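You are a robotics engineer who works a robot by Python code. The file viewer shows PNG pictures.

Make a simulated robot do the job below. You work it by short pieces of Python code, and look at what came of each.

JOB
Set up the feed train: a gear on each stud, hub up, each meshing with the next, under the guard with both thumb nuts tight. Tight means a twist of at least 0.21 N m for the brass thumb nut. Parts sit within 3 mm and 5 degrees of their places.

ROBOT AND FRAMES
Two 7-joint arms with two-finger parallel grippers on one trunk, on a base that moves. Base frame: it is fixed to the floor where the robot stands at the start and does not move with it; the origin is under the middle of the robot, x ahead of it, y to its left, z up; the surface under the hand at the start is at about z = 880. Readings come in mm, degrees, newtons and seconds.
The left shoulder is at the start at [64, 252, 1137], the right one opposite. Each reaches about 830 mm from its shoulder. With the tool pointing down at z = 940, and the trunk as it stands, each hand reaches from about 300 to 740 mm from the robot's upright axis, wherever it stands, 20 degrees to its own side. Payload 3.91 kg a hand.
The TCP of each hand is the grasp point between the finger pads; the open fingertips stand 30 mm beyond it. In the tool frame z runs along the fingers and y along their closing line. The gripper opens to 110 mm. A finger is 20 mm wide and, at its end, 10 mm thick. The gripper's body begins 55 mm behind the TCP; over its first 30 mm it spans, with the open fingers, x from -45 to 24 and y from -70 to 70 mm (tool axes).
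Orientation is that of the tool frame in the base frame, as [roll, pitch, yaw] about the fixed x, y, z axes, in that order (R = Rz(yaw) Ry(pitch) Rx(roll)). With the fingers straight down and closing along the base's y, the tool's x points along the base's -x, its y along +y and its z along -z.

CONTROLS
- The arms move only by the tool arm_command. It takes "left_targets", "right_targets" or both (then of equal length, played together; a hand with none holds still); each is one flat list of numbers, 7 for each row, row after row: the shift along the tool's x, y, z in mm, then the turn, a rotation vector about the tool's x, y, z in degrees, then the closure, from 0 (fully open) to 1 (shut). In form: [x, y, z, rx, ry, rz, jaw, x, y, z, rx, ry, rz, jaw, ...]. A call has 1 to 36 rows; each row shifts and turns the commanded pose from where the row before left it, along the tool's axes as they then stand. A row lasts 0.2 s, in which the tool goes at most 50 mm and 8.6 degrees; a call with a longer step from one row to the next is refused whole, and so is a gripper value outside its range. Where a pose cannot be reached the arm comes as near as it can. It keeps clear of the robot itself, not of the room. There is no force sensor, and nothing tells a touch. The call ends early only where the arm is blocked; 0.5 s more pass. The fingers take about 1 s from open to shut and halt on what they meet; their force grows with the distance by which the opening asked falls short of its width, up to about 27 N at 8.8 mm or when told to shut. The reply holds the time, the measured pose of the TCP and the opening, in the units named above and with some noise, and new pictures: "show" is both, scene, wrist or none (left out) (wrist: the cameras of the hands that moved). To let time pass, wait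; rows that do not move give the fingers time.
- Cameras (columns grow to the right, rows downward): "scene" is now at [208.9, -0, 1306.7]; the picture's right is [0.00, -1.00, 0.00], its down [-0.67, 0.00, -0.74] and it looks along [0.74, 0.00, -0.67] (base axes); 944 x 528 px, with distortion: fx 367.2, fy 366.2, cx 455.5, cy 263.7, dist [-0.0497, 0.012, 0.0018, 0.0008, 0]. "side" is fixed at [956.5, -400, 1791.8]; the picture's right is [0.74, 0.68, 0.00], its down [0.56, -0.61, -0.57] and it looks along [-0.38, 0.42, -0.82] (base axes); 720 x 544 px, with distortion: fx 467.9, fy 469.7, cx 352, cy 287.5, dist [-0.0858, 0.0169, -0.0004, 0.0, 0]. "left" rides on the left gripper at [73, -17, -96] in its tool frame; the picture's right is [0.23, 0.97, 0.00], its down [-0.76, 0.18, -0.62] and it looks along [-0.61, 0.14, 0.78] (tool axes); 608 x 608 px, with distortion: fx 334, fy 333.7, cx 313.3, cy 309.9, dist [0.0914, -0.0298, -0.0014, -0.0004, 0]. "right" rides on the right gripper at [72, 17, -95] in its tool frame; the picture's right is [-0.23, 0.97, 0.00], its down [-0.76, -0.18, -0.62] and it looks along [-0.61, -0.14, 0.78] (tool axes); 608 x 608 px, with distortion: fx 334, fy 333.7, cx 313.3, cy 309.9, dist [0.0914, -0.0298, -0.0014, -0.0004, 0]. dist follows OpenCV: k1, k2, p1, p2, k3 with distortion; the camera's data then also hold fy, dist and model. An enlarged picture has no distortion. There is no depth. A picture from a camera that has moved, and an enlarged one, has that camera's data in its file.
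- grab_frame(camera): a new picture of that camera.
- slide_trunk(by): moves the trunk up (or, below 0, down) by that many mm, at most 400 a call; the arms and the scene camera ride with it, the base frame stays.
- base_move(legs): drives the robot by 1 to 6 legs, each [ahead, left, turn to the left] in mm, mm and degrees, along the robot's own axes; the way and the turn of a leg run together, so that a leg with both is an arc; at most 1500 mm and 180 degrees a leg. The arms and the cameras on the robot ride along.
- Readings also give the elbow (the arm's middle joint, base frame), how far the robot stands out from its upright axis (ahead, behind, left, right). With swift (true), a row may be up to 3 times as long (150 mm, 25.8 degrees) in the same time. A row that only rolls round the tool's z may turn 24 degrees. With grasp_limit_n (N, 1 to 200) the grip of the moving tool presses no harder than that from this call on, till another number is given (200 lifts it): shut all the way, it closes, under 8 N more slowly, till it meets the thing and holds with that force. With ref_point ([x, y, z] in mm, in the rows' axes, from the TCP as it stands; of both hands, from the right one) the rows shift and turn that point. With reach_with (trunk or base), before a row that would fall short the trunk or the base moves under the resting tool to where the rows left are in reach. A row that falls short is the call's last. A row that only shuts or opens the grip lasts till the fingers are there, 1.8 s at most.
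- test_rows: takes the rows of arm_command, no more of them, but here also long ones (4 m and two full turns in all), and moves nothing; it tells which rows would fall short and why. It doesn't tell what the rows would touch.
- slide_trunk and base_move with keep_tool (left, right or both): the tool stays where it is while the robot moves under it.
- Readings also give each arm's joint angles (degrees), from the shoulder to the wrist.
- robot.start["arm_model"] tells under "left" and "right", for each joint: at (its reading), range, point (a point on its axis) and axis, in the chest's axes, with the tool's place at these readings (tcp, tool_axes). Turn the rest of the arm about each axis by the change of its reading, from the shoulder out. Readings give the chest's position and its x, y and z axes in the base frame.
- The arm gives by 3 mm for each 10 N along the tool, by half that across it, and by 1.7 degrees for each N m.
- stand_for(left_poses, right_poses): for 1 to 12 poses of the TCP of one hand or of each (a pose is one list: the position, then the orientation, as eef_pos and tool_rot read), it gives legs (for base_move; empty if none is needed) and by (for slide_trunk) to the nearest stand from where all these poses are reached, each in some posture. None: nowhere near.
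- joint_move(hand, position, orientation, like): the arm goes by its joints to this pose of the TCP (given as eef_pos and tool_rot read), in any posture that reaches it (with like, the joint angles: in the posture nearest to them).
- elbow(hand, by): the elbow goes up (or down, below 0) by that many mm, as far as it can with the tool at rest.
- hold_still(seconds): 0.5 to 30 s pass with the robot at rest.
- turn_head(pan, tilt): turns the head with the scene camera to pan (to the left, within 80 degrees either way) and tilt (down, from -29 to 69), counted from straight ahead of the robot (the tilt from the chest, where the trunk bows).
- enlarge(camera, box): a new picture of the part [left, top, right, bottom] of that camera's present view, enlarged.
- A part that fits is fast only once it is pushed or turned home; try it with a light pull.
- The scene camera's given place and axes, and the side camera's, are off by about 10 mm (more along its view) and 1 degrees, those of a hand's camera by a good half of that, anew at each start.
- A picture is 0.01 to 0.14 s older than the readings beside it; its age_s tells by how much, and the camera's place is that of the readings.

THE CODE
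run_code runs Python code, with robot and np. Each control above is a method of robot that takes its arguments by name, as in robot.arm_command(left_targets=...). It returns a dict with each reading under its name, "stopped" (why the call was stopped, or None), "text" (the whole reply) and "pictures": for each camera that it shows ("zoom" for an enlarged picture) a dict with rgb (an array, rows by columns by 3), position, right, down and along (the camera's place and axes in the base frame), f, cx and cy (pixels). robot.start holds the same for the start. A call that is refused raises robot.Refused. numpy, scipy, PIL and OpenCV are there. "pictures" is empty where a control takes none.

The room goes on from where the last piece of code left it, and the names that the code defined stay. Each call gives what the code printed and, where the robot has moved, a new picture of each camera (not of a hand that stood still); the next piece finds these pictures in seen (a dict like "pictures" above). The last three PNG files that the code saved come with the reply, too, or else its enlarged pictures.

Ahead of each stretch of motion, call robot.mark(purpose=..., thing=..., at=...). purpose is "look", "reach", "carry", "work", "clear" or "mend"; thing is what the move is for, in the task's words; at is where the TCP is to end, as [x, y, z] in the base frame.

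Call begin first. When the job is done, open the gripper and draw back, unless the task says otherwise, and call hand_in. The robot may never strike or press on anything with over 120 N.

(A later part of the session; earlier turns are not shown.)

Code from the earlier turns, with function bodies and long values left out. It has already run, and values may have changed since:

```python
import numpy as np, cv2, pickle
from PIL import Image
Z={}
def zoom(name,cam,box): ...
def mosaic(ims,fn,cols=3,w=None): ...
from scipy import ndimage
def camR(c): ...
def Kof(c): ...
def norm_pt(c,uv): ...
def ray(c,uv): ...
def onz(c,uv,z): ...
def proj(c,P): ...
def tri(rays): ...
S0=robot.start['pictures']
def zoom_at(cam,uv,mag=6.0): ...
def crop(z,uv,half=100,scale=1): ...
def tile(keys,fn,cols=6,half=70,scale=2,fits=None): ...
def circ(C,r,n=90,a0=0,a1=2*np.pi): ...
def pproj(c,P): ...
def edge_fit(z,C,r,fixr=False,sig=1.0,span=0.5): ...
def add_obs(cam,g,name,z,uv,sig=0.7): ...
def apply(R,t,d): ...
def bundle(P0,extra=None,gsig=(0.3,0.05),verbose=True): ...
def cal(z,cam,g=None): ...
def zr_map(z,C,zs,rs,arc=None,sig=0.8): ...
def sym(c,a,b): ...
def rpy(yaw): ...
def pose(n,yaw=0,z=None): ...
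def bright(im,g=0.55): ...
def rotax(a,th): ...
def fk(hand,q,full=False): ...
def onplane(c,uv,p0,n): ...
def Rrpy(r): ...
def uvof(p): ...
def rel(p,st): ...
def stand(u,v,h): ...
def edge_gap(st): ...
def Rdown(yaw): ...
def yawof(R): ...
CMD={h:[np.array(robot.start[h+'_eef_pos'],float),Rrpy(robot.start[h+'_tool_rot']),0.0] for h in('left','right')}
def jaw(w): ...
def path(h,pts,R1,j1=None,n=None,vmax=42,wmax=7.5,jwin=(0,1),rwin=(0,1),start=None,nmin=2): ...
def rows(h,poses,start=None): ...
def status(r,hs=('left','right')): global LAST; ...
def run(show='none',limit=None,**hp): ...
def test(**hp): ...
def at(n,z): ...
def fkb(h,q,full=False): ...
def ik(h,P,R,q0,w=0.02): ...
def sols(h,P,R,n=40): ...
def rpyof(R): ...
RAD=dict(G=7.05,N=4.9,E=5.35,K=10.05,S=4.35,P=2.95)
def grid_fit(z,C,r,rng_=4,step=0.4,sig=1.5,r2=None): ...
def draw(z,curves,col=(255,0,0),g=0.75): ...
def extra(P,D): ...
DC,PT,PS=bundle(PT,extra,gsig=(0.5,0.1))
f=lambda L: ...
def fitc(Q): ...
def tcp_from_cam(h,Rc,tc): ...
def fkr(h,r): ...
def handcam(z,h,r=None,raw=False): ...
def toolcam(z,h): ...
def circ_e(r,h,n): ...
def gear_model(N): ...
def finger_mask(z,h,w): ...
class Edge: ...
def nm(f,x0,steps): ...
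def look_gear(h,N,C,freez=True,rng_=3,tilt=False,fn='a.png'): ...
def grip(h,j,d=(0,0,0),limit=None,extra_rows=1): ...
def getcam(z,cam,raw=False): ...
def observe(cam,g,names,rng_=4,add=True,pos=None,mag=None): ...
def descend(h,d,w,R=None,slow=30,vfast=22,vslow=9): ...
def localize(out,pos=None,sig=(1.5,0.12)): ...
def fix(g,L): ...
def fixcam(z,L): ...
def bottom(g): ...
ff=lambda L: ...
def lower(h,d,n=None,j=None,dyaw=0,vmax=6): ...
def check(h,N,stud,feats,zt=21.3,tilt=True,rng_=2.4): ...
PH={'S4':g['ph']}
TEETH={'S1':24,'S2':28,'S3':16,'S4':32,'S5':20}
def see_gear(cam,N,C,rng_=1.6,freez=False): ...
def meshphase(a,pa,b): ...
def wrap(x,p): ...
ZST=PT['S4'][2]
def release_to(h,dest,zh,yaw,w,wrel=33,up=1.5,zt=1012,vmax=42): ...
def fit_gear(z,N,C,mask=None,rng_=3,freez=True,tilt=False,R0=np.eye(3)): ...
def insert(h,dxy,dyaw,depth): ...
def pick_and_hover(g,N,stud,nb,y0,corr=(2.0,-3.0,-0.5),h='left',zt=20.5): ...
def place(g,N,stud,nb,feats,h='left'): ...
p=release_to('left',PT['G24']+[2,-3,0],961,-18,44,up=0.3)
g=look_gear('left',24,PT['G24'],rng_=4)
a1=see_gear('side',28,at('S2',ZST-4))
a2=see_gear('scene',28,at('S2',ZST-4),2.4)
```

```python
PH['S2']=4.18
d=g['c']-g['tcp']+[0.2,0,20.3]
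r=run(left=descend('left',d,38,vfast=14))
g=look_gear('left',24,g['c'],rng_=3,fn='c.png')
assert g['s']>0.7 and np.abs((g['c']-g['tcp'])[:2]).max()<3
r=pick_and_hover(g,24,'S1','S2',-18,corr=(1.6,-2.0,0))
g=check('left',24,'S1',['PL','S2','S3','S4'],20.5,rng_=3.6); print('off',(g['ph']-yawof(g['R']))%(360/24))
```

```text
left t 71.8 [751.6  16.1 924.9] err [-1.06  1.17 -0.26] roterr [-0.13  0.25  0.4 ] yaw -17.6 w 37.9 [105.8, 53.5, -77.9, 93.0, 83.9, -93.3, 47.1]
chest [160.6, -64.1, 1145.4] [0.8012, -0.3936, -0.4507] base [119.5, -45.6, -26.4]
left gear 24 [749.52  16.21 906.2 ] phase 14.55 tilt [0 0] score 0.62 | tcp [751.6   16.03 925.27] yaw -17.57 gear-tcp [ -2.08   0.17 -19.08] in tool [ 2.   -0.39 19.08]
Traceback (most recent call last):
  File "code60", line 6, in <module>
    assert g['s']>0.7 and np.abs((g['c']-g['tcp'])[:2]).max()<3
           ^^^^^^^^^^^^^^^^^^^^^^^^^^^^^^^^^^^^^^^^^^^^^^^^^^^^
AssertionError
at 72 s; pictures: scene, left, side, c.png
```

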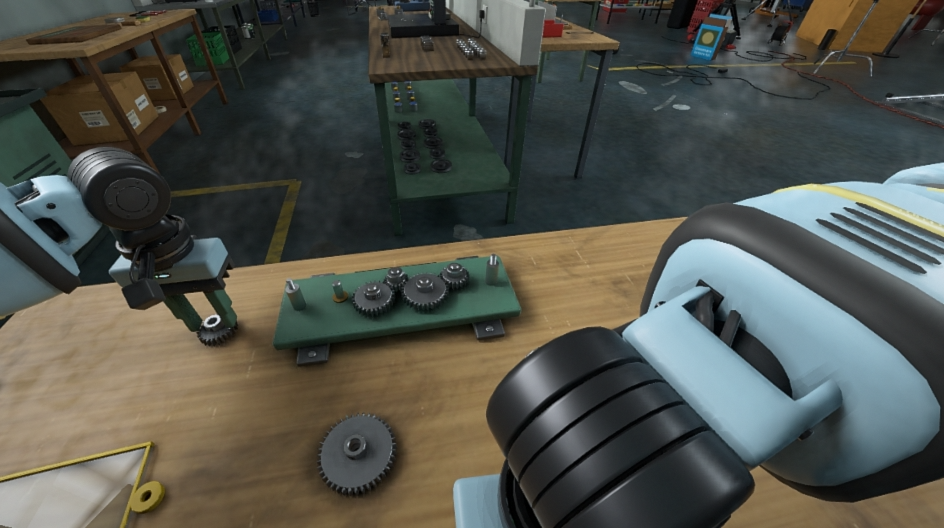

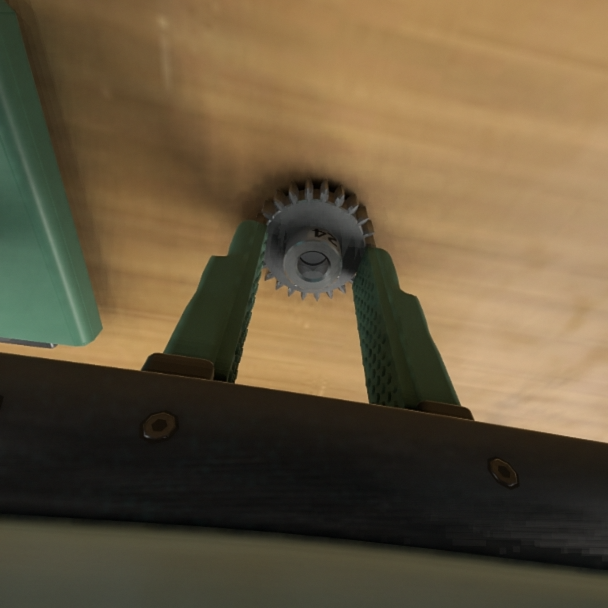

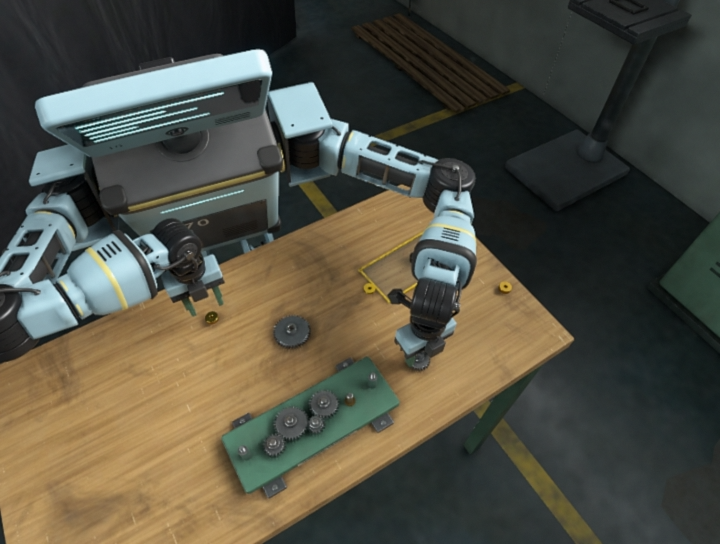

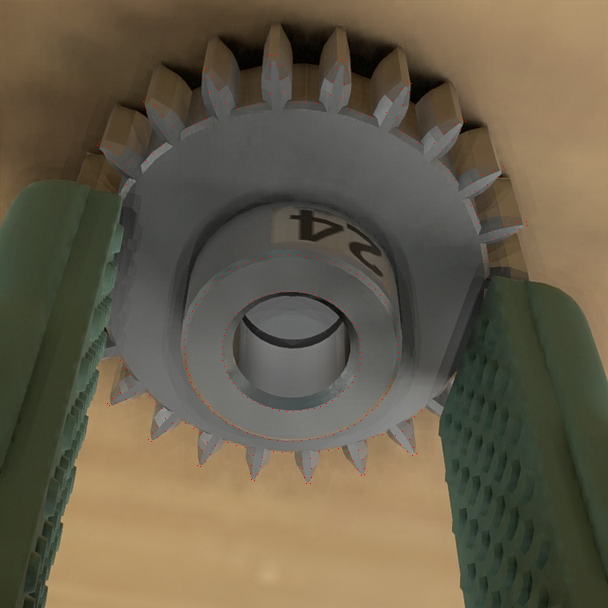

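```python
dv=g['c']-g['z']['position']; g['c']=g['c']+dv/abs(dv[2])*1.4
r=pick_and_hover(g,24,'S1','S2',-18,corr=(1.6,-2.0,0))
g=check('left',24,'S1',['PL','S2','S3','S4'],20.5,rng_=3.6); print('off',(g['ph']-yawof(g['R']))%(360/24))
```

```text
left t 72.7 [748.9  18.5 926.2] err [-2.78  3.49  1.04] roterr [-0.16  0.16  0.4 ] yaw -17.6 w 22.4 [105.7, 53.8, -77.9, 93.6, 83.9, -93.3, 47.4]
chest [160.6, -64.1, 1145.4] [0.8012, -0.3936, -0.4507] base [119.5, -45.6, -26.4]
yaw -17.316222883305414 off 2.1180580538521383 10
left t 75.2 [ 711.6 -156.3  991. ] err [-3.23  2.85 -0.6 ] roterr [-0.25 -0.13  0.22] yaw -17.1 w 22.4 [115.2, 27.9, -78.8, 80.6, 86.6, -99.7, 61.2]
chest [160.0, -64.2, 1142.8] [0.7996, -0.3928, -0.4543] base [119.5, -45.6, -26.4]
left PL [ 721.33 -100.4   959.2 ] d [-0.68 -0.07] r 2.99 s 2.40
left S2 [ 682.01 -199.29  937.17] d [-0.71 -0.02] r 4.48 s 0.91
left S3 [ 699.99 -239.41  937.16] d [-0.74  0.07] r 4.47 s 1.17
left S4 [ 664.68 -266.96  937.13] d [1.23 2.83] r 4.57 s 0.72
loc shift [1.48 7.4  0.06] rot [-0.02  2.55  0.53] res mm [-0.03 -0.07  0.02  0.23  1.86  0.09 -0.14 -0.47]
left gear 24 [ 713.05 -157.    969.83] phase 0.15 tilt [ 0.05 -0.6 ] score 0.80 | tcp [ 711.85 -156.37  991.39] yaw -17.12 gear-tcp [  1.2   -0.64 -21.56] in tool [-1.26 -0.2  21.56]
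bottom - stud [1.01 1.66 8.93] top [ 0.76  1.64 32.93] above seat 36.95 phase -1.05
off 2.2572392374792045
at 75 s; pictures: scene, left, side, b.png, a.png
```

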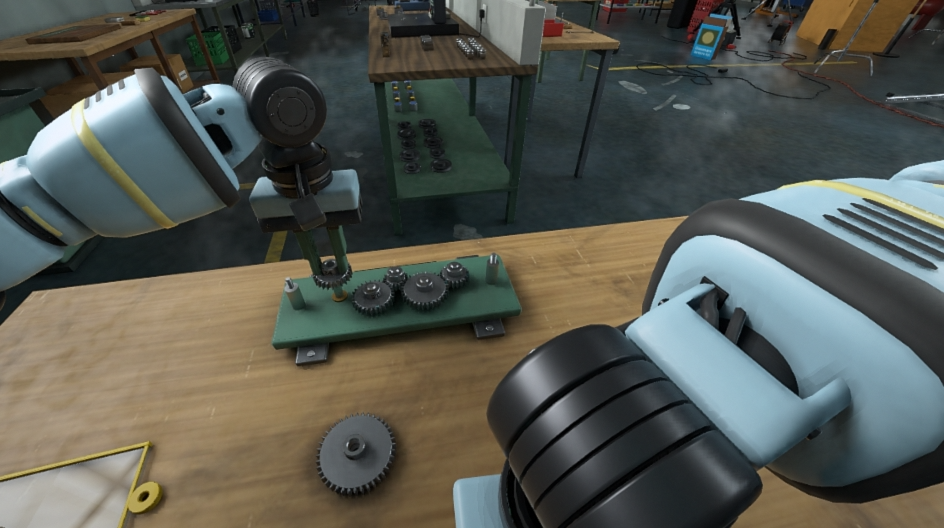

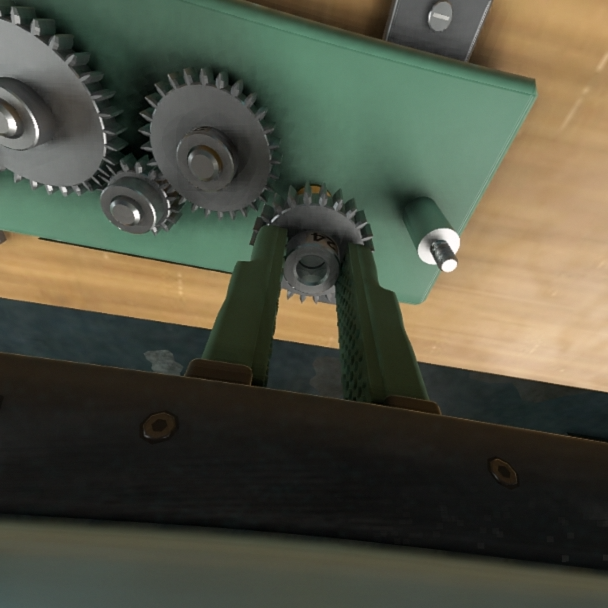

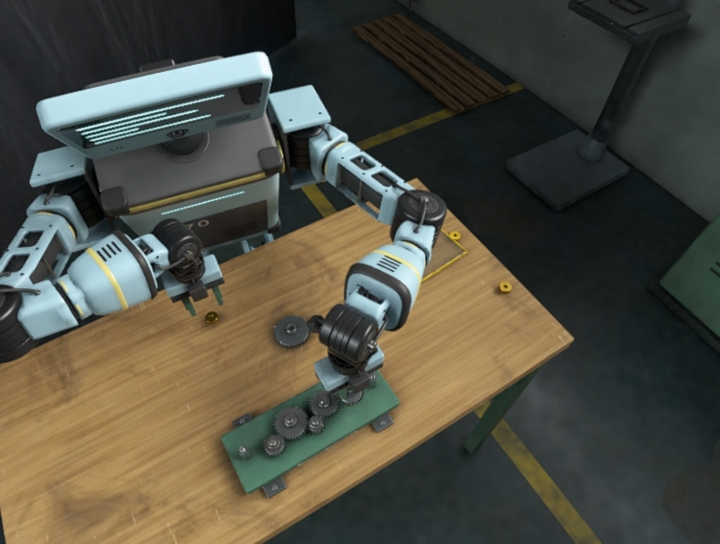

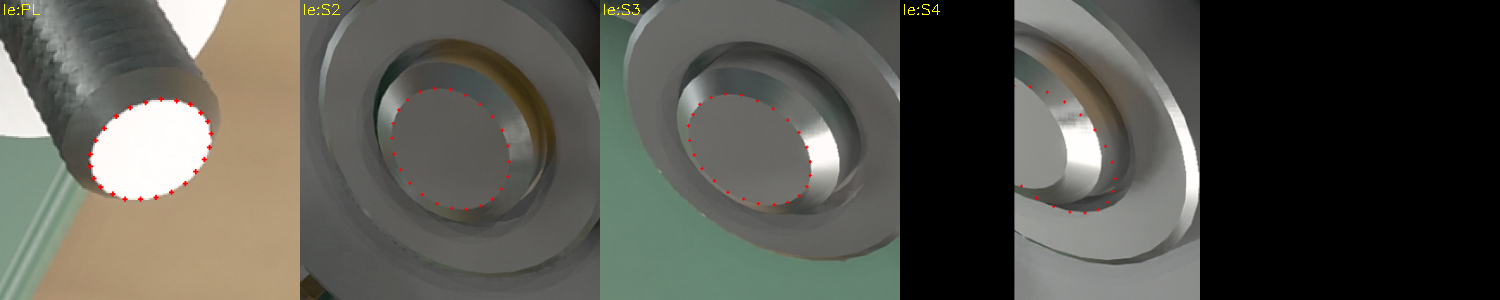

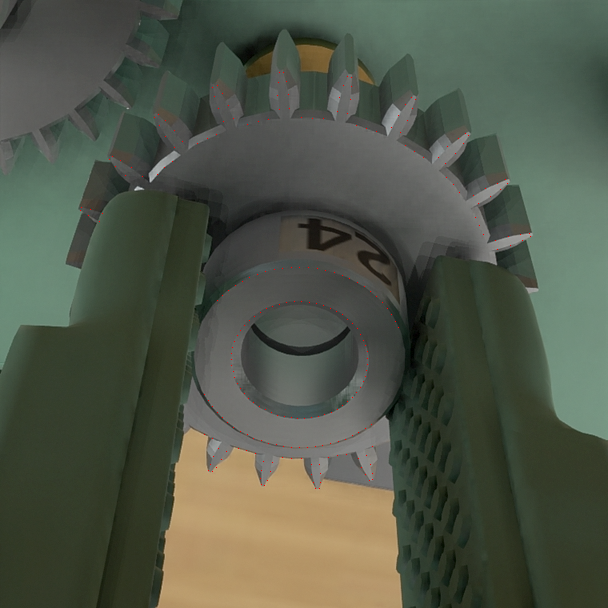

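```python
g=check('left',24,'S1',['PL','S2','S3'],21.3)
g=place(g,24,'S1','S2',['PL','S2','S3'])
```

```text
left PL [ 721.33 -100.4   959.2 ] d [-0.68 -0.07] r 2.99 s 2.40
left S2 [ 682.02 -199.29  937.17] d [-0.71 -0.02] r 4.48 s 0.92
left S3 [ 699.99 -239.41  937.16] d [-0.74  0.07] r 4.47 s 1.18
loc shift [0.63 0.12 0.07] rot [0.02 0.02 0.03] res mm [-0.   -0.01  0.03  0.   -0.02  0.01]
left gear 24 [ 713.06 -157.01  969.82] phase 0.14 tilt [ 0.09 -0.59] score 0.80 | tcp [ 711.85 -156.37  991.39] yaw -17.12 gear-tcp [  1.21  -0.65 -21.57] in tool [-1.27 -0.2  21.58]
bottom - stud [0.74 0.24 8.77] top [ 0.49  0.2  32.77] above seat 36.78 phase 0.14
[-0.61 -0.22 -6.78] -0.34231897922393983
left t 76.1 [ 713.1 -157.5  984.3] err [-1.24  1.82 -0.52] roterr [-0.16 -0.16  0.06] yaw -17.6 w 22.4 [114.6, 27.9, -78.9, 80.6, 86.2, -99.2, 60.6]
chest [160.1, -64.2, 1142.8] [0.7996, -0.3928, -0.4543] base [119.5, -45.6, -26.4]
left PL [ 722.34 -101.07  959.2 ] d [ 0.33 -0.74] r 2.99 s 2.36
left S2 [ 682.96 -199.96  937.17] d [ 0.24 -0.69] r 4.48 s 0.90
left S3 [ 700.9  -240.02  937.16] d [ 0.17 -0.54] r 4.47 s 1.21
loc shift [-0.32  0.83  0.08] rot [0.01 0.03 0.06] res mm [-0.01 -0.02  0.05  0.   -0.04  0.02]
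left gear 24 [ 714.31 -157.86  963.14] phase 14.61 tilt [ 0.17 -0.37] score 0.78 | tcp [ 713.1  -157.24  984.73] yaw -17.63 gear-tcp [  1.21  -0.62 -21.6 ] in tool [-1.28 -0.2  21.6 ]
bottom - stud [0.93 0.1  2.09] top [ 0.78  0.03 26.09] above seat 30.10 phase 14.64
-> [ -0.85  -0.06 -14.09] 0.16163961659725778
left t 77.8 [ 711.1 -157.3  963.4] err [-2.55  2.08  0.68] roterr [-0.03 -0.1  -0.07] yaw -17.6 w 22.4 [112.5, 28.0, -79.5, 80.9, 84.8, -97.6, 60.6]
chest [159.6, -63.9, 1142.8] [0.7997, -0.3929, -0.4539] base [119.5, -45.6, -26.4]
left PL [ 721.65 -100.83  959.2 ] d [-0.35 -0.5 ] r 3.01 s 2.23
left S2 [ 682.09 -199.94  937.17] d [-0.63 -0.68] r 4.48 s 0.94
left S3 [ 700.09 -240.07  937.16] d [-0.64 -0.59] r 4.47 s 1.16
loc shift [ 0.6   0.75 -0.19] rot [0.02 0.05 0.08] res mm [-0.   -0.02  0.05  0.02 -0.04  0.  ]
left gear 24 [ 712.45 -157.83  941.96] phase 14.73 tilt [0.61 0.6 ] score 0.72 | tcp [ 711.24 -157.26  963.51] yaw -17.63 gear-tcp [  1.21  -0.57 -21.55] in tool [-1.3  -0.18 21.55]
bottom - stud [ -0.41   0.19 -19.34] top [-0.16 -0.07  4.66] above seat 8.67 phase 14.75
at 78 s; pictures: scene, left, side, b.png, a.png
```

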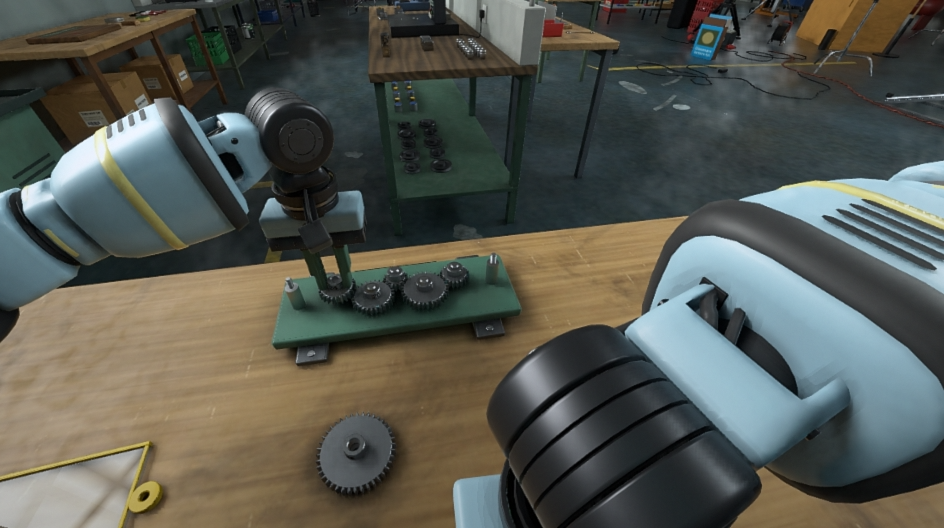

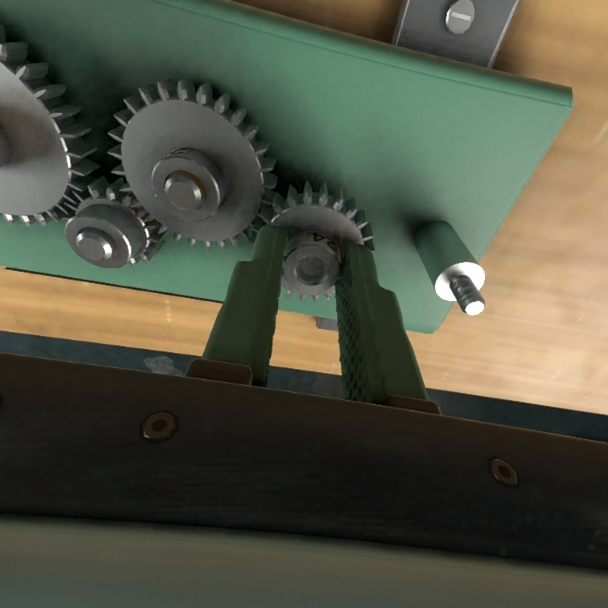

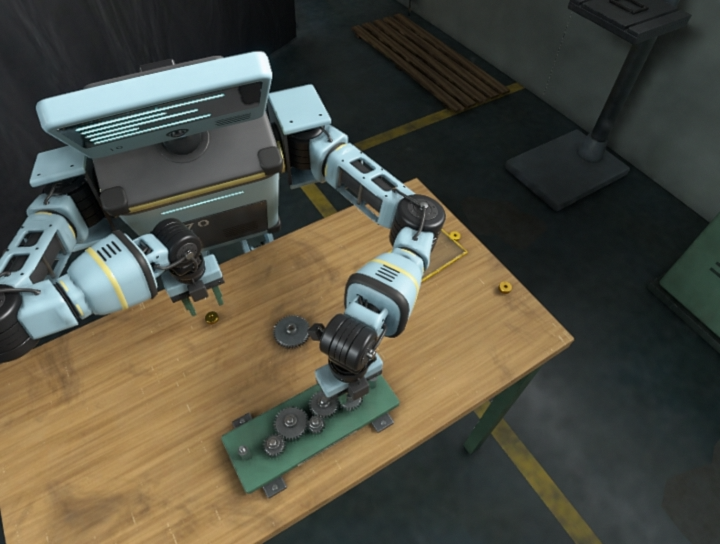

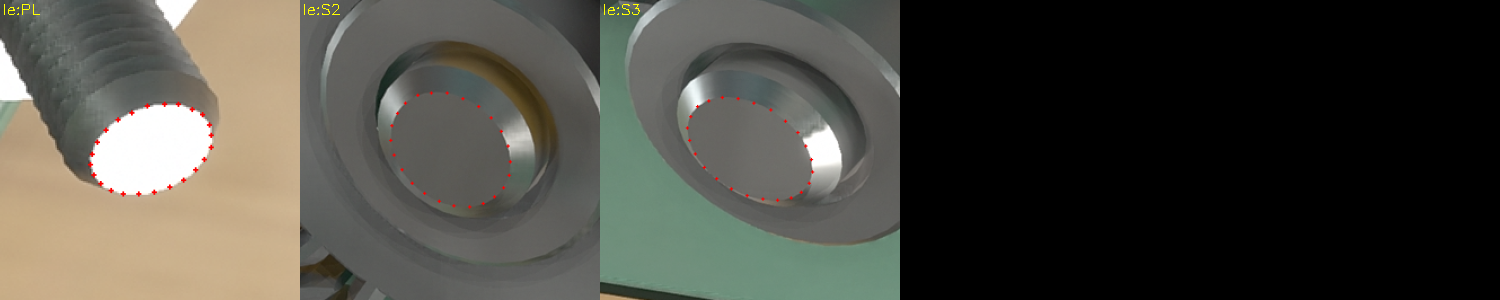

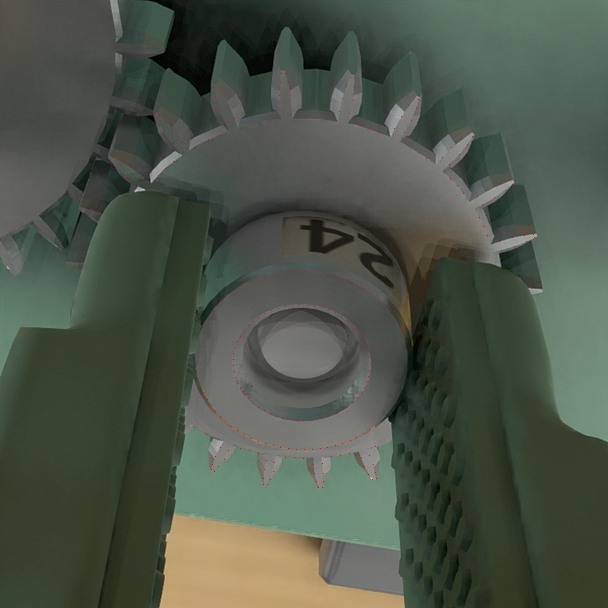

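```python
r=run(left=lower('left',[0.1,0,-9.2],vmax=4))
g=check('left',24,'S1',['PL','S2','S3'],21.5)
assert g['c'][2]-(ZST-4)<2.0
ang=lambda a,b: np.degrees(np.arctan2(*(a-b)[1::-1]))-90
yg=ang(PT['EL'],PT['ER']); yp=ang(PT['PL'],PT['PR']); print(yg,yp)
p=release_to('left',PT['K']+[2,-2.5,0],966,yg,46,up=0.3); print(len(p)); test(left=p+[[at('K',919),Rdown(yg),0.6]])
robot.mark(purpose='reach',thing='guard',at=[float(x) for x in at('K',921)])
r=run(left=p+[p[-1]])
ims=[]
for s_ in TEETH:
    a1=see_gear('side',TEETH[s_],at(s_,ZST-4)); a2=see_gear('scene',TEETH[s_],at(s_,ZST-4),2.4); PH[s_]=(a1[1]+a2[1])/2
for a_,b_ in [('S1','S2'),('S2','S3'),('S3','S4'),('S4','S5')]: print(a_,b_,'mesh phase error',wrap(meshphase(a_,PH[a_],b_)-PH[b_],360/TEETH[b_]))
z=zoom('train','side',[250,375,370,466]); Image.fromarray(bright(z['rgb'],0.8)).save('a.png')
z=zoom('train2','scene',[310,240,480,335]); Image.fromarray(bright(z['rgb'],0.8)).save('b.png')
```

```text
left t 78.8 [ 712.3 -156.   956.6] err [-1.45  3.38  3.08] roterr [-0.13 -0.07 -0.07] yaw -17.6 w 22.4 [111.7, 28.1, -79.6, 81.0, 84.2, -96.8, 60.6]
chest [159.6, -63.9, 1142.9] [0.7998, -0.3929, -0.4538] base [119.5, -45.6, -26.4]
left PL [723.52 -99.45 959.2 ] d [1.51 0.88] r 3.04 s 2.21
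left S2 [ 683.46 -199.55  937.17] d [ 0.74 -0.28] r 4.52 s 0.93
left S3 [ 701.63 -240.07  937.16] d [ 0.9  -0.59] r 4.51 s 1.14
loc shift [-0.37 -0.1  -1.11] rot [-0.    0.05  0.06] res mm [-0.   -0.02  0.03  0.01 -0.02  0.  ]
left gear 24 [ 713.41 -156.93  935.05] phase 14.77 tilt [0.44 0.44] score 0.70 | tcp [ 712.23 -156.3   956.61] yaw -17.61 gear-tcp [  1.19  -0.63 -21.55] in tool [-1.27 -0.2  21.56]
bottom - stud [ -0.38   0.19 -27.2 ] top [-0.2   0.01 -3.2 ] above seat 0.82 phase 14.79
-10.900714363755313 -15.89147240411019
17
every row is in reach
left t 83.2 [574.7 223.3 965.4] err [-2.24  2.34 -0.6 ] roterr [-0.43 -0.12 -0.1 ] yaw -11.0 w 45.5 [108.6, 103.6, -78.5, 136.1, 93.9, -90.6, 48.0]
chest [161.3, -64.5, 1144.6] [0.8002, -0.3931, -0.4529] base [119.5, -45.7, -26.4]
side 24 [ 713.09 -156.94  933.13] d [-0.14  0.21  0.  ] phase 14.80 score 0.87
scene 24 [ 712.91 -156.93  933.13] d [-0.32  0.22  0.  ] phase 14.83 score 0.91
side 28 [ 682.76 -199.16  933.13] d [0.04 0.1  0.  ] phase 4.21 score 0.88
scene 28 [ 682.46 -199.06  933.13] d [-0.26  0.21  0.  ] phase 4.24 score 0.95
side 16 [ 700.56 -239.32  933.13] d [-0.17  0.16  0.  ] phase 2.13 score 0.93
scene 16 [ 700.43 -239.13  933.13] d [-0.3   0.35  0.  ] phase 2.00 score 0.94
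side 32 [ 663.42 -269.87  933.13] d [-0.03 -0.08  0.  ] phase 6.67 score 0.85
scene 32 [ 663.2  -269.85  933.13] d [-0.24 -0.06  0.  ] phase 6.65 score 0.92
side 20 [ 671.6  -321.02  933.13] d [-0.11  0.14  0.  ] phase 4.35 score 0.89
scene 20 [ 671.31 -320.94  933.13] d [-0.41  0.22  0.  ] phase 4.50 score 0.93
S1 S2 mesh phase error -0.05791766849582558
S2 S3 mesh phase error 0.6245448955948785
S3 S4 mesh phase error 0.3499372395881073
S4 S5 mesh phase error -0.3079906973382567
at 83 s; pictures: scene, left, side, a.png, b.png
```

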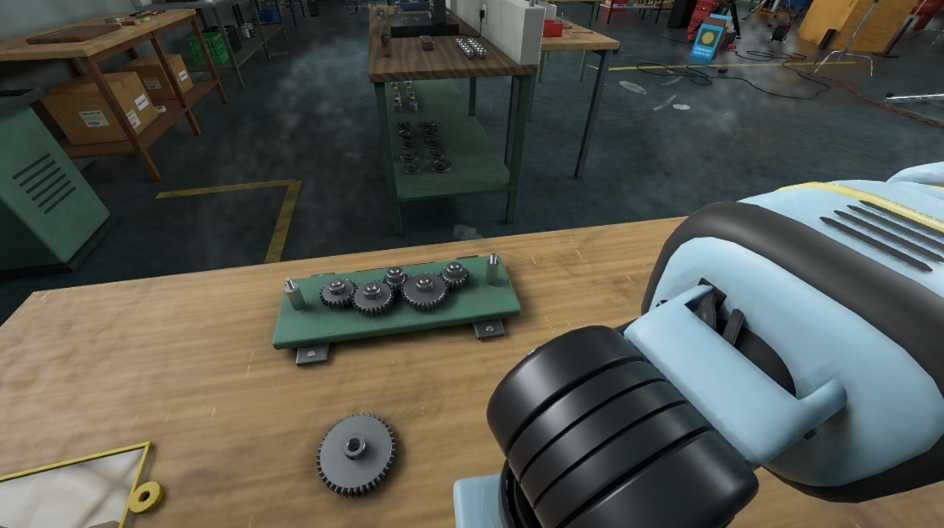

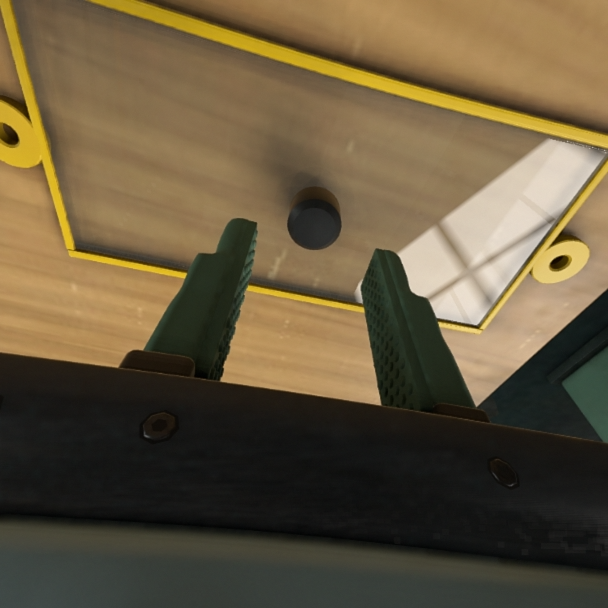

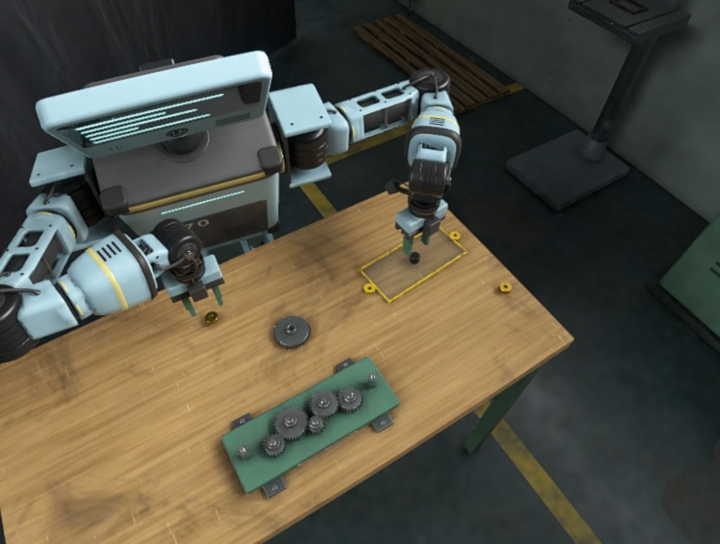

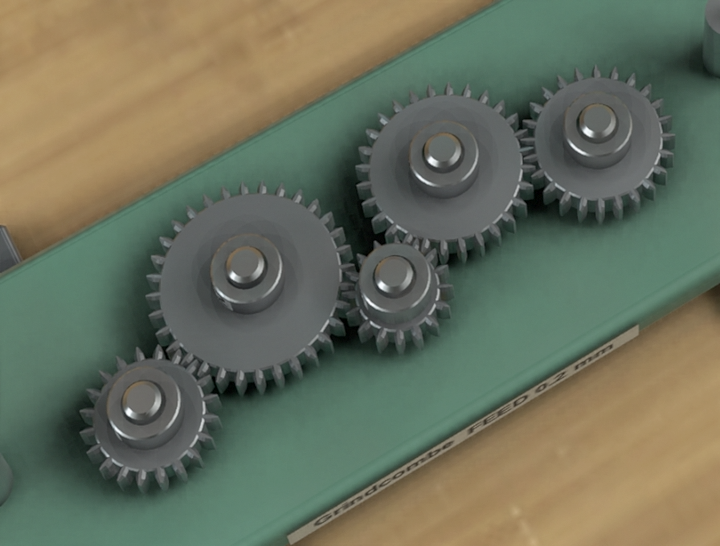

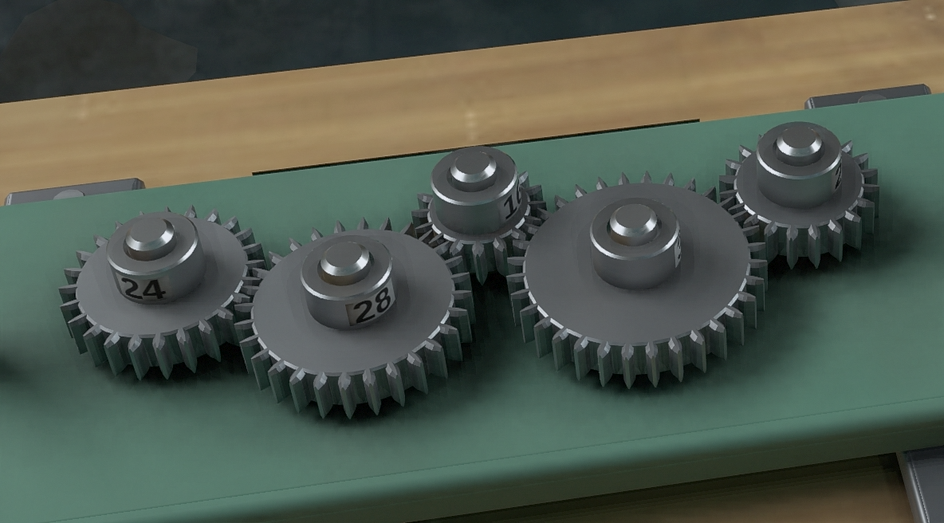

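```python
i1,o=observe('left',9,['K','EL','ER'],3.2,add=False); mosaic(i1,'b.png',3); L=localize(o)
zf=robot.grab_frame(camera='left')['pictures']['left']; zc=fixcam(handcam(zf,'left'),L)
Pt,Rt=tcp_from_cam('left',camR(zc),zc['position']); print(Pt,yawof(Rt))
z=fixcam(handcam(zoom_at('left',(315,215),6),'left'),L); print(ff(zr_map(z,PT['K'],np.arange(880,909,0.2),np.arange(9,14,0.1))))
z2=fixcam(handcam(zoom_at('left',(555,262),6),'left'),L); print(ff(zr_map(z2,PT['EL'],np.arange(877,888,0.2),np.arange(12,15,0.1))), ff(zr_map(z2,PT['EL'],np.arange(877,888,0.2),np.arange(3.5,6,0.05),arc=np.pi)))
mosaic([bright(z['rgb']),bright(z2['rgb'],0.8)],'a.png',2)
ex=(PT['EL']-PT['ER']); ex/=np.linalg.norm(ex); ey=np.array([ex[1],-ex[0],0]); mid=(PT['EL']+PT['ER'])/2
for uv in [(68,255),(483,333)]: q=onz(zc,uv,886)-mid; print(q@ex,q@ey)
sd0=cal(S0['side'],'side',0); zg=cal(Z['guard_s'],'side',0)
for uv in [(70,334),(470,99),(629,241),(224,499)]: q=onz(zg,uv,886)-mid; print(q@ex,q@ey)
```

```text
left K [575.75 223.39 907.43] d [ 0.81 -0.07] r 9.98 s 0.77
left EL [602.6  361.63 886.2 ] d [0.8  0.31] r 5.47 s 1.90
left ER [549.59  86.14 886.28] d [0.81 0.1 ] r 5.27 s 1.11
loc shift [-0.72  0.37 -0.1 ] rot [-0.01  0.11  0.02] res mm [ 0.03 -0.03 -0.01  0.01 -0.01  0.01]
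[573.95 223.35 965.3 ] -10.997179164795252
[(904.4, 12.9, 1.3), (907.6, 10.0, 0.88), (888.8, 13.0, 0.83), (907.0, 13.8, 0.55), (884.0, 11.4, 0.54), (883.0, 11.1, 0.53)]
[(886.0, 13.4, 1.56), (885.4, 14.0, 1.16), (880.0, 14.1, 1.05), (883.4, 14.0, 0.87), (883.0, 13.5, 0.86), (879.0, 13.3, 0.85)] [(885.2, 4.5, 2.26), (886.2, 5.4, 2.0), (884.2, 3.7, 1.13), (884.0, 3.5, 1.1), (887.0, 4.7, 0.93), (887.4, 4.3, 0.89)]
-128.3341861801517 58.79113371795775
128.67053252739754 57.85024436839386
-128.89012170664716 -58.14657903847226
128.45449610777544 -58.18333193893994
127.98027997335733 58.87880928015782
-128.4576560807932 59.58299382802544
at 83 s; pictures: b.png, a.png
```

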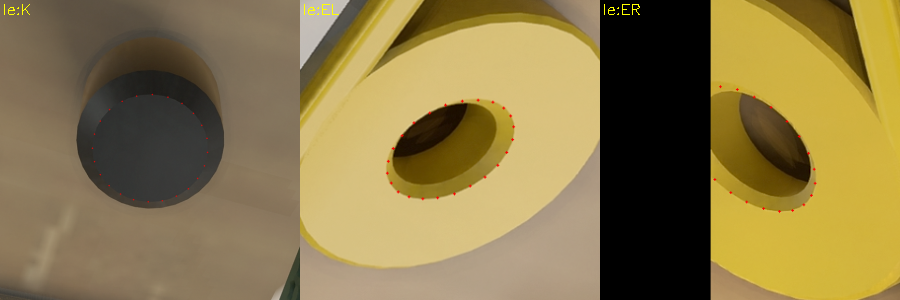

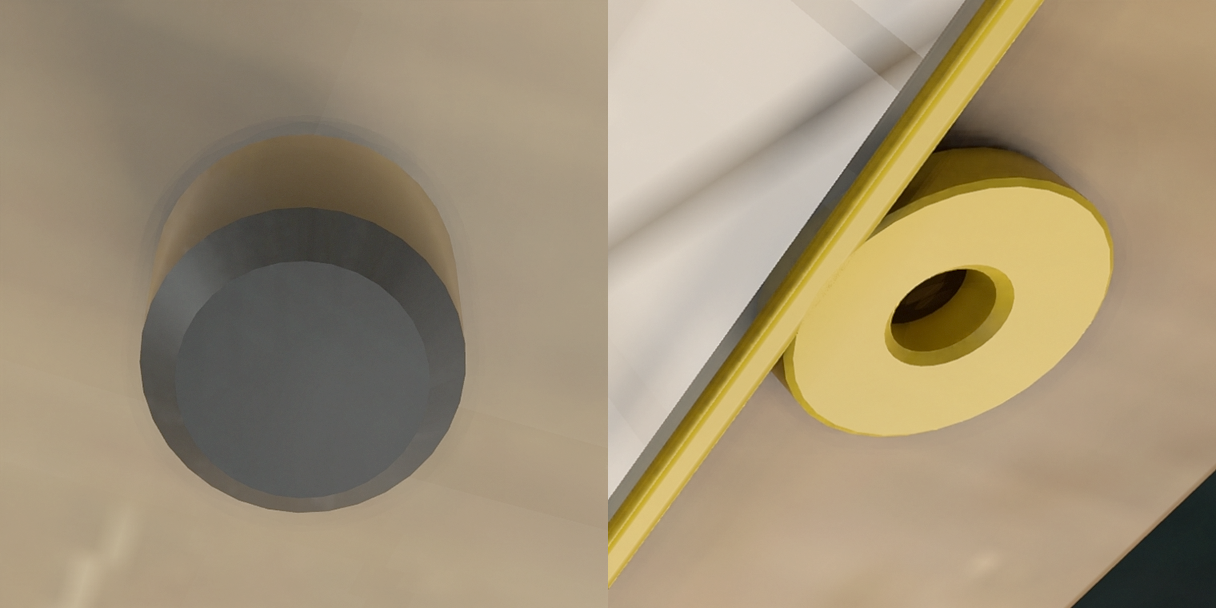

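```python
d=at('K',919.3)-Pt; print(d)
r=run(left=descend('left',d,40,vfast=15))
i1,o=observe('left',9,['K'],3.2,add=False); mosaic(i1,'b.png',3)
zc=o['K'][3]; Pt,Rt=tcp_from_cam('left',camR(zc),zc['position']); print(Pt,o['K'][0]-Pt)
```

```text
[  0.98   0.1  -46.  ]
left t 84.9 [574.7 224.  918.9] err [-3.22  2.94 -1.1 ] roterr [-0.41 -0.02  0.5 ] yaw -10.4 w 39.8 [103.3, 103.3, -83.9, 135.9, 87.2, -82.4, 48.7]
chest [161.3, -64.4, 1144.6] [0.8002, -0.3931, -0.4529] base [119.5, -45.6, -26.4]
left K [575.08 223.12 907.43] d [ 0.14 -0.34] r 9.97 s 1.13
[574.96 223.76 919.06] [  0.12  -0.63 -11.64]
at 85 s; pictures: scene, left, side, b.png
```

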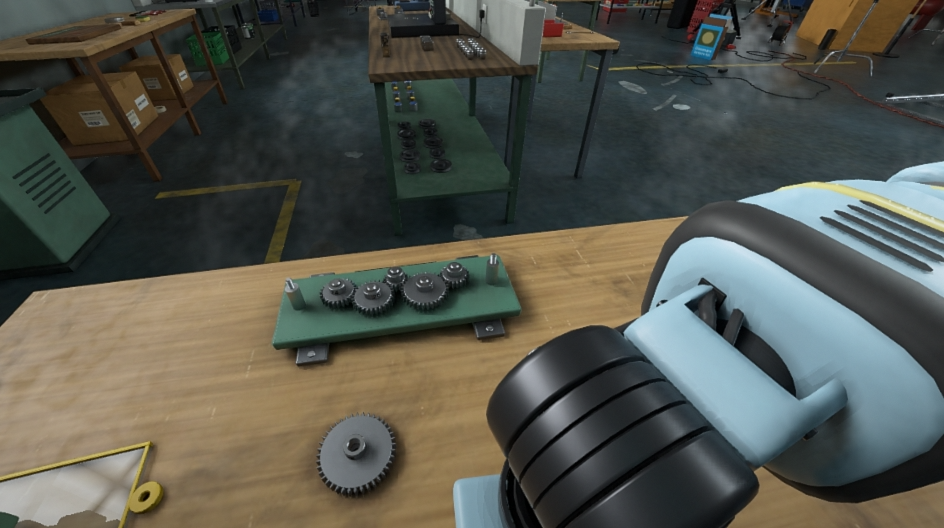

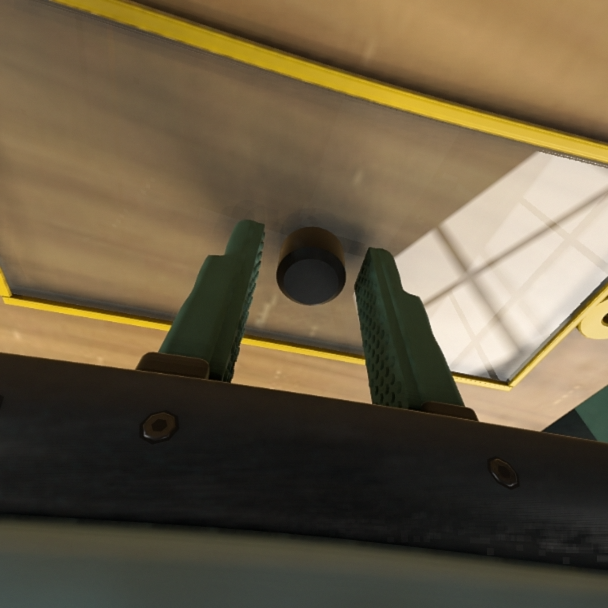

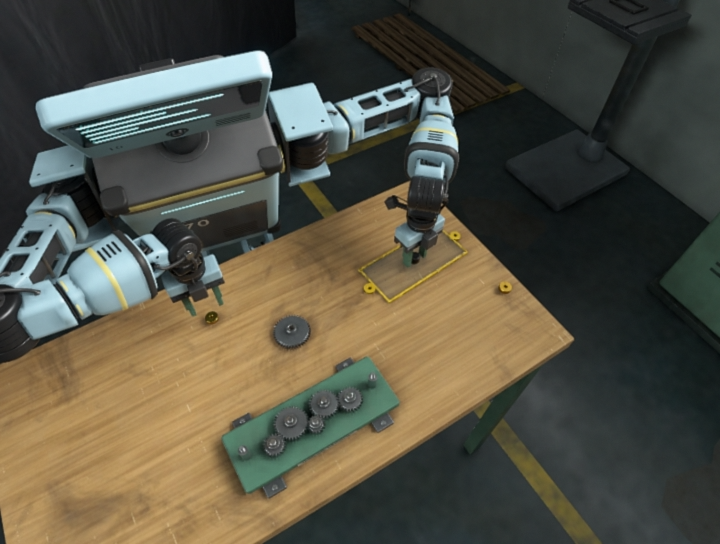

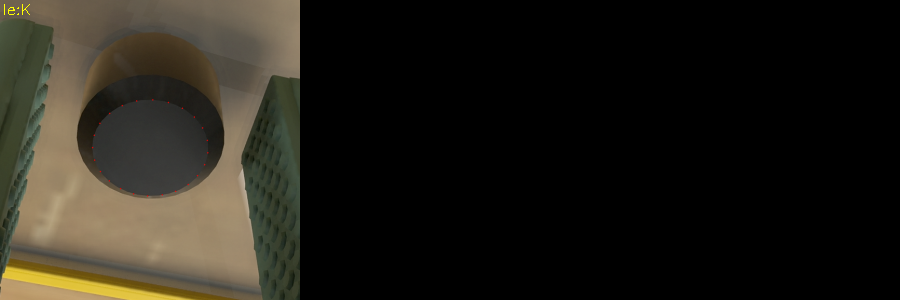

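```python
P,R,j=CMD['left']; P1=P+[0,-0.5,0]
r=run(left=[[P1,R,1.0],[P1,R,1.0]]); assert 22<r['left_width']<28
midP=(PT['PL']+PT['PR'])/2; tg=np.array([midP[0]+2,midP[1]-2.5,1010.0])
p=path('left',[[P[0],P[1],1026],[tg[0],tg[1],1026],tg],Rdown(yp+0.3),vmax=32,rwin=(0.15,0.85)); print(len(p)); test(left=p+[[tg-[0,0,28],Rdown(yp),1]])
robot.mark(purpose='carry',thing='guard',at=[float(midP[0]),float(midP[1]),983.0])
r=run(left=p+[p[-1]])
```

```text
left t 85.7 [573.4 223.4 919.4] err [-4.52  2.84 -0.6 ] roterr [-0.31 -0.04  0.6 ] yaw -10.3 w 25.0 [103.3, 103.2, -83.9, 136.0, 87.1, -82.4, 48.9]
chest [161.4, -64.4, 1144.6] [0.8002, -0.3931, -0.4529] base [119.5, -45.6, -26.4]
21
every row is in reach
left t 90.6 [ 685.3 -235.1 1010. ] err [-0.34  2.47  0.  ] roterr [-0.    0.    0.49] yaw -15.1 w 25.0 [119.4, 14.9, -81.5, 69.8, 88.9, -99.3, 66.1]
chest [161.1, -64.0, 1141.8] [0.7992, -0.3926, -0.4552] base [119.5, -45.6, -26.4]
at 91 s; pictures: scene, left, side
```

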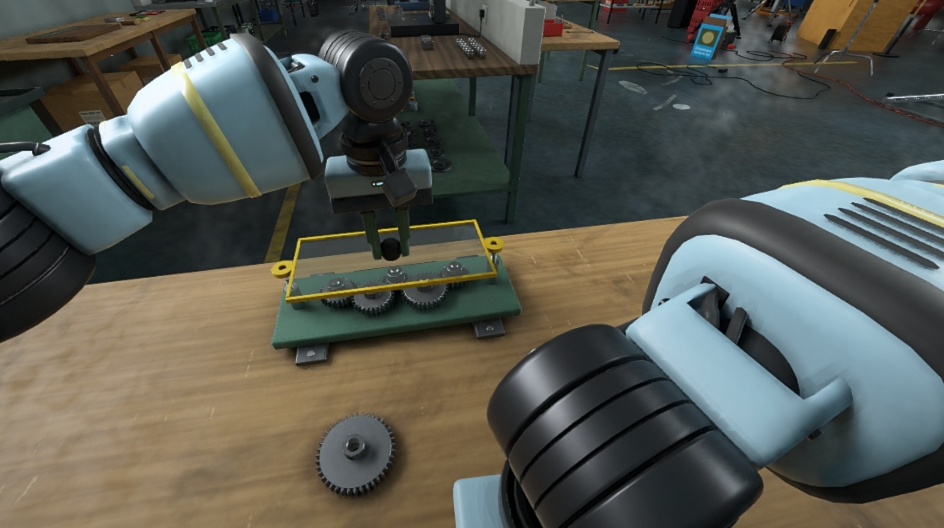

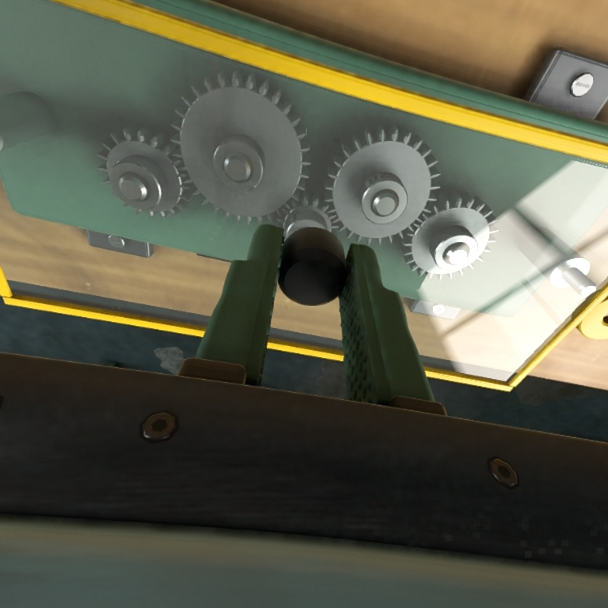

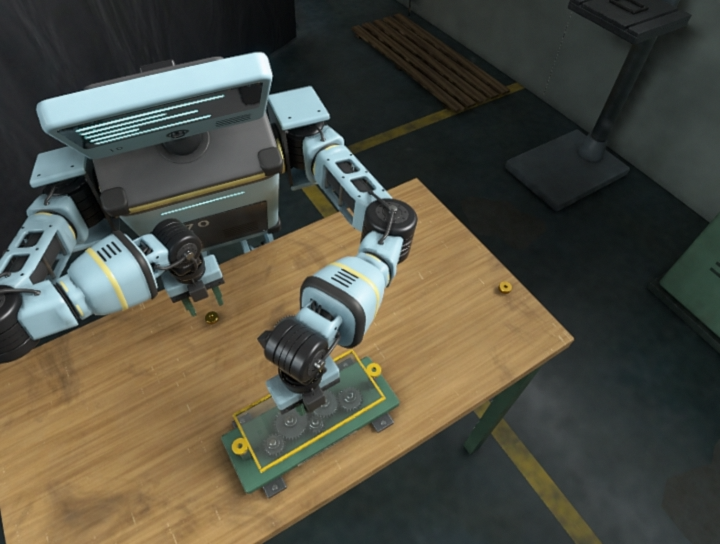

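```python
def ears(guess,rng_=4):
    ims=[]; rays={n:[] for n in guess}
    i0,o0=observe('scene',99,['G40'],2,add=False); sh=PT['G40']-o0['G40'][0]
    offs=[see_gear('scene',TEETH[s_],at(s_,ZST-4),1.5)[0]-at(s_,ZST-4) for s_ in ('S2','S4')]; sh=-np.mean(offs,0)*0.7+0.3*sh
    for cam in('scene','side'):
        i1,o=observe(cam,99,list(guess),rng_,add=False,pos=guess); ims+=i1
        for n in guess:
            z=o[n][3]; oo,dd=ray(z,o[n][2]); rays[n].append((oo+(sh if cam=='scene' else 0),dd))
    mosaic(ims,'b.png',4); out={}
    for n,pn in(('EL','PL'),('ER','PR')):
        out[n],e=tri(rays[n]); print(n,out[n],'- post',out[n]-PT[pn],'miss',np.round(e,2))
    dyaw=yp-ang(out['EL'],out['ER']); dm=midP-(out['EL']+out['ER'])/2; print('len',np.linalg.norm(out['EL']-out['ER']),np.linalg.norm(PT['PL']-PT['PR']),'dyaw',dyaw,'dmid',dm)
    return out,dm,dyaw
RAD['E']=5.4
E_,dm,dyaw=ears({'EL':at('PL',977)+[1,0,0],'ER':at('PR',977)+[1,0,0]})
```

```text
scene G40 [ 500.14 -120.46  903.26] d [-0.18  0.36] r 6.84 s 1.33
scene 28 [ 682.5  -199.05  933.13] d [-0.22  0.22  0.  ] phase 4.25 score 0.72
scene 32 [ 663.19 -269.89  933.13] d [-0.25 -0.1   0.  ] phase 6.72 score 0.69
scene EL [724.82 -99.66 977.  ] d [1.82 0.66] r 5.35 s 1.52
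scene ER [ 647.12 -370.04  977.  ] d [ 0.84 -0.22] r 5.31 s 1.19
side EL [722.91 -99.54 977.  ] d [-0.09  0.79] r 4.76 s 1.60
side ER [ 647.76 -369.98  977.  ] d [ 1.48 -0.15] r 4.41 s 1.61
EL [ 723.29 -100.03  978.35] - post [ 1.29  0.3  19.15] miss [0.01 0.01]
ER [ 647.59 -370.14  976.81] - post [ 2.31 -0.31 17.63] miss [0.19 0.19]
len 280.5170109152734 280.2057487786545 dyaw -0.23551815020169897 dmid [ -1.8    0.01 -18.39]
at 91 s; pictures: b.png
```

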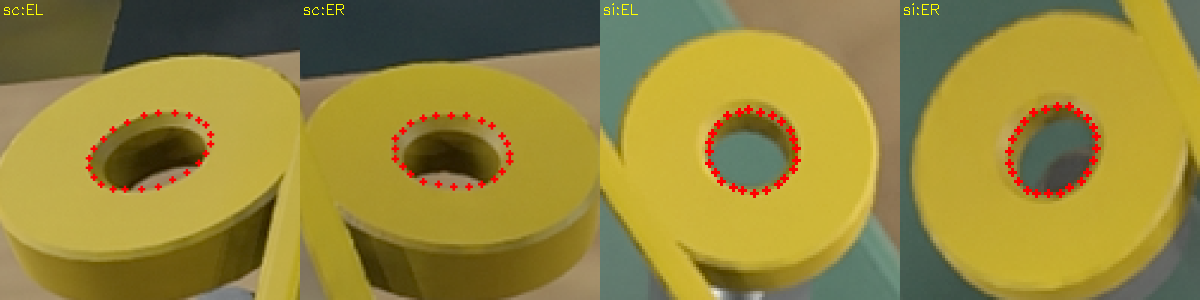

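```python
def fit_model(z,C,M,T,rng_=1.5,freez=False,mask=None):
    E=Edge(z,mask); C=np.array(C,float); px=z['f']/((C-z['position'])@z['along']); s1=round(max(1.0,px*0.16),1); s2=round(max(0.8,px*0.09),1)
    v=E.vis(M+C); M=M[v]; T=T[v]; g=np.arange(-rng_,rng_+.01,0.25)
    S=np.array([[E.score(M+C+[a,b,0],T,s1) for b in g] for a in g]); idx=sorted(np.argwhere(S==ndimage.maximum_filter(S,3)),key=lambda q:-S[q[0],q[1]])[:3]; cand=[]
    d=C-z['position']; d/=abs(d[2])
    for i,j in idx:
        un=lambda x,C1=C+[g[i],g[j],0]:C1+[x[0],x[1],0]+(d*x[2] if freez else 0)
        s=nm(lambda x:-E.score(M+un(x),T,s2),np.zeros(3 if freez else 2),[.1,.1,.8][:3 if freez else 2]); cand.append((s.fun,un(s.x)))
    sc_,c=min(cand,key=lambda q:q[0]); im=bright(z['rgb'],0.75).copy()
    for a in E.pp(M+c): im[int(round(a[1]))%im.shape[0],int(round(a[0]))%im.shape[1]]=(255,0,0)
    h=int(min(300,px*22)); return c,-sc_,cv2.resize(crop({'rgb':im},E.pp(c[None])[0],h),(400,400),interpolation=cv2.INTER_NEAREST if h<200 else cv2.INTER_AREA)
def cm(*cs): 
    ps=[circ_e(*c) for c in cs]; return np.vstack([p[0] for p in ps]),np.vstack([p[1] for p in ps])
EARM=cm((5.4,0,40),(13.4,0,70),(14.0,-0.6,70),(4.5,-0.9,40))
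def stereo(C,model,rng_=2.5,sh=np.zeros(3),cams=('scene','side')):
    rays=[];ims=[]
    for cam in cams:
        base=cal(robot.grab_frame(camera=cam)['pictures'][cam],cam); z=cal(zoom_at(cam,proj(base,C)[0],6),cam)
        if cam=='scene': z['position']=z['position']+sh
        c,s,im=fit_model(z,C,*model,rng_); d=c-z['position']; rays.append((z['position'],d/np.linalg.norm(d))); ims.append(im)
    p,e=tri(rays); return p,e,ims
def ears(guess):
    offs=[see_gear('scene',TEETH[s_],at(s_,ZST-4),1.5)[0]-at(s_,ZST-4) for s_ in ('S2','S4')]; sh=-np.mean(offs,0); out={}; ims=[]
    for n,pn in(('EL','PL'),('ER','PR')):
        out[n],e,i=stereo(guess[n],EARM,2.5,sh); ims+=i; print(n,out[n],'- post',out[n]-PT[pn],'miss',np.round(e,2))
    mosaic(ims,'b.png',4); dyaw=yp-ang(out['EL'],out['ER']); dm=midP-(out['EL']+out['ER'])/2; print('len',np.linalg.norm(out['EL']-out['ER']),'dyaw',dyaw,'dmid',dm)
    return out,dm,dyaw
E_,dm,dyaw=ears(E_)
dz=(959.3+7+2.0)-min(E_['EL'][2],E_['ER'][2])
r=run(left=lower('left',[dm[0]*0.85,dm[1]*0.85,dz],dyaw=dyaw*0.8))
E_,dm,dyaw=ears({n:E_[n]+[dm[0],dm[1],dz] for n in E_})
```

```text
scene 28 [ 682.5  -199.05  933.13] d [-0.22  0.21  0.  ] phase 4.25 score 0.73
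scene 32 [ 663.19 -269.89  933.13] d [-0.26 -0.1   0.  ] phase 6.72 score 0.69
EL [ 722.68 -100.08  978.7 ] - post [ 0.68  0.24 19.5 ] miss [0.01 0.01]
ER [ 647.32 -370.07  976.97] - post [ 2.04 -0.25 17.79] miss [0.04 0.04]
len 280.3169135868411 dyaw -0.2947675928367772 dmid [ -1.36   0.   -18.64]
left t 91.5 [ 683.6 -235.9 1001.2] err [-0.89  1.67 -0.13] roterr [ 0.07 -0.12  0.13] yaw -15.7 w 25.0 [118.5, 15.1, -81.7, 70.3, 88.3, -98.6, 65.7]
chest [161.1, -63.9, 1141.8] [0.7992, -0.3926, -0.4552] base [119.5, -45.6, -26.4]
scene 28 [ 682.6  -199.03  933.13] d [-0.12  0.24  0.  ] phase 4.24 score 0.74
scene 32 [ 663.22 -269.85  933.13] d [-0.23 -0.06  0.  ] phase 6.69 score 0.69
EL [ 723.76 -100.11  969.33] - post [ 1.75  0.22 10.13] miss [0.02 0.02]
ER [ 646.16 -369.52  967.55] - post [0.88 0.3  8.36] miss [0.06 0.06]
len 280.3672843200147 dyaw 0.17619169626961195 dmid [-1.31 -0.26 -9.25]
at 92 s; pictures: scene, left, side, b.png
```

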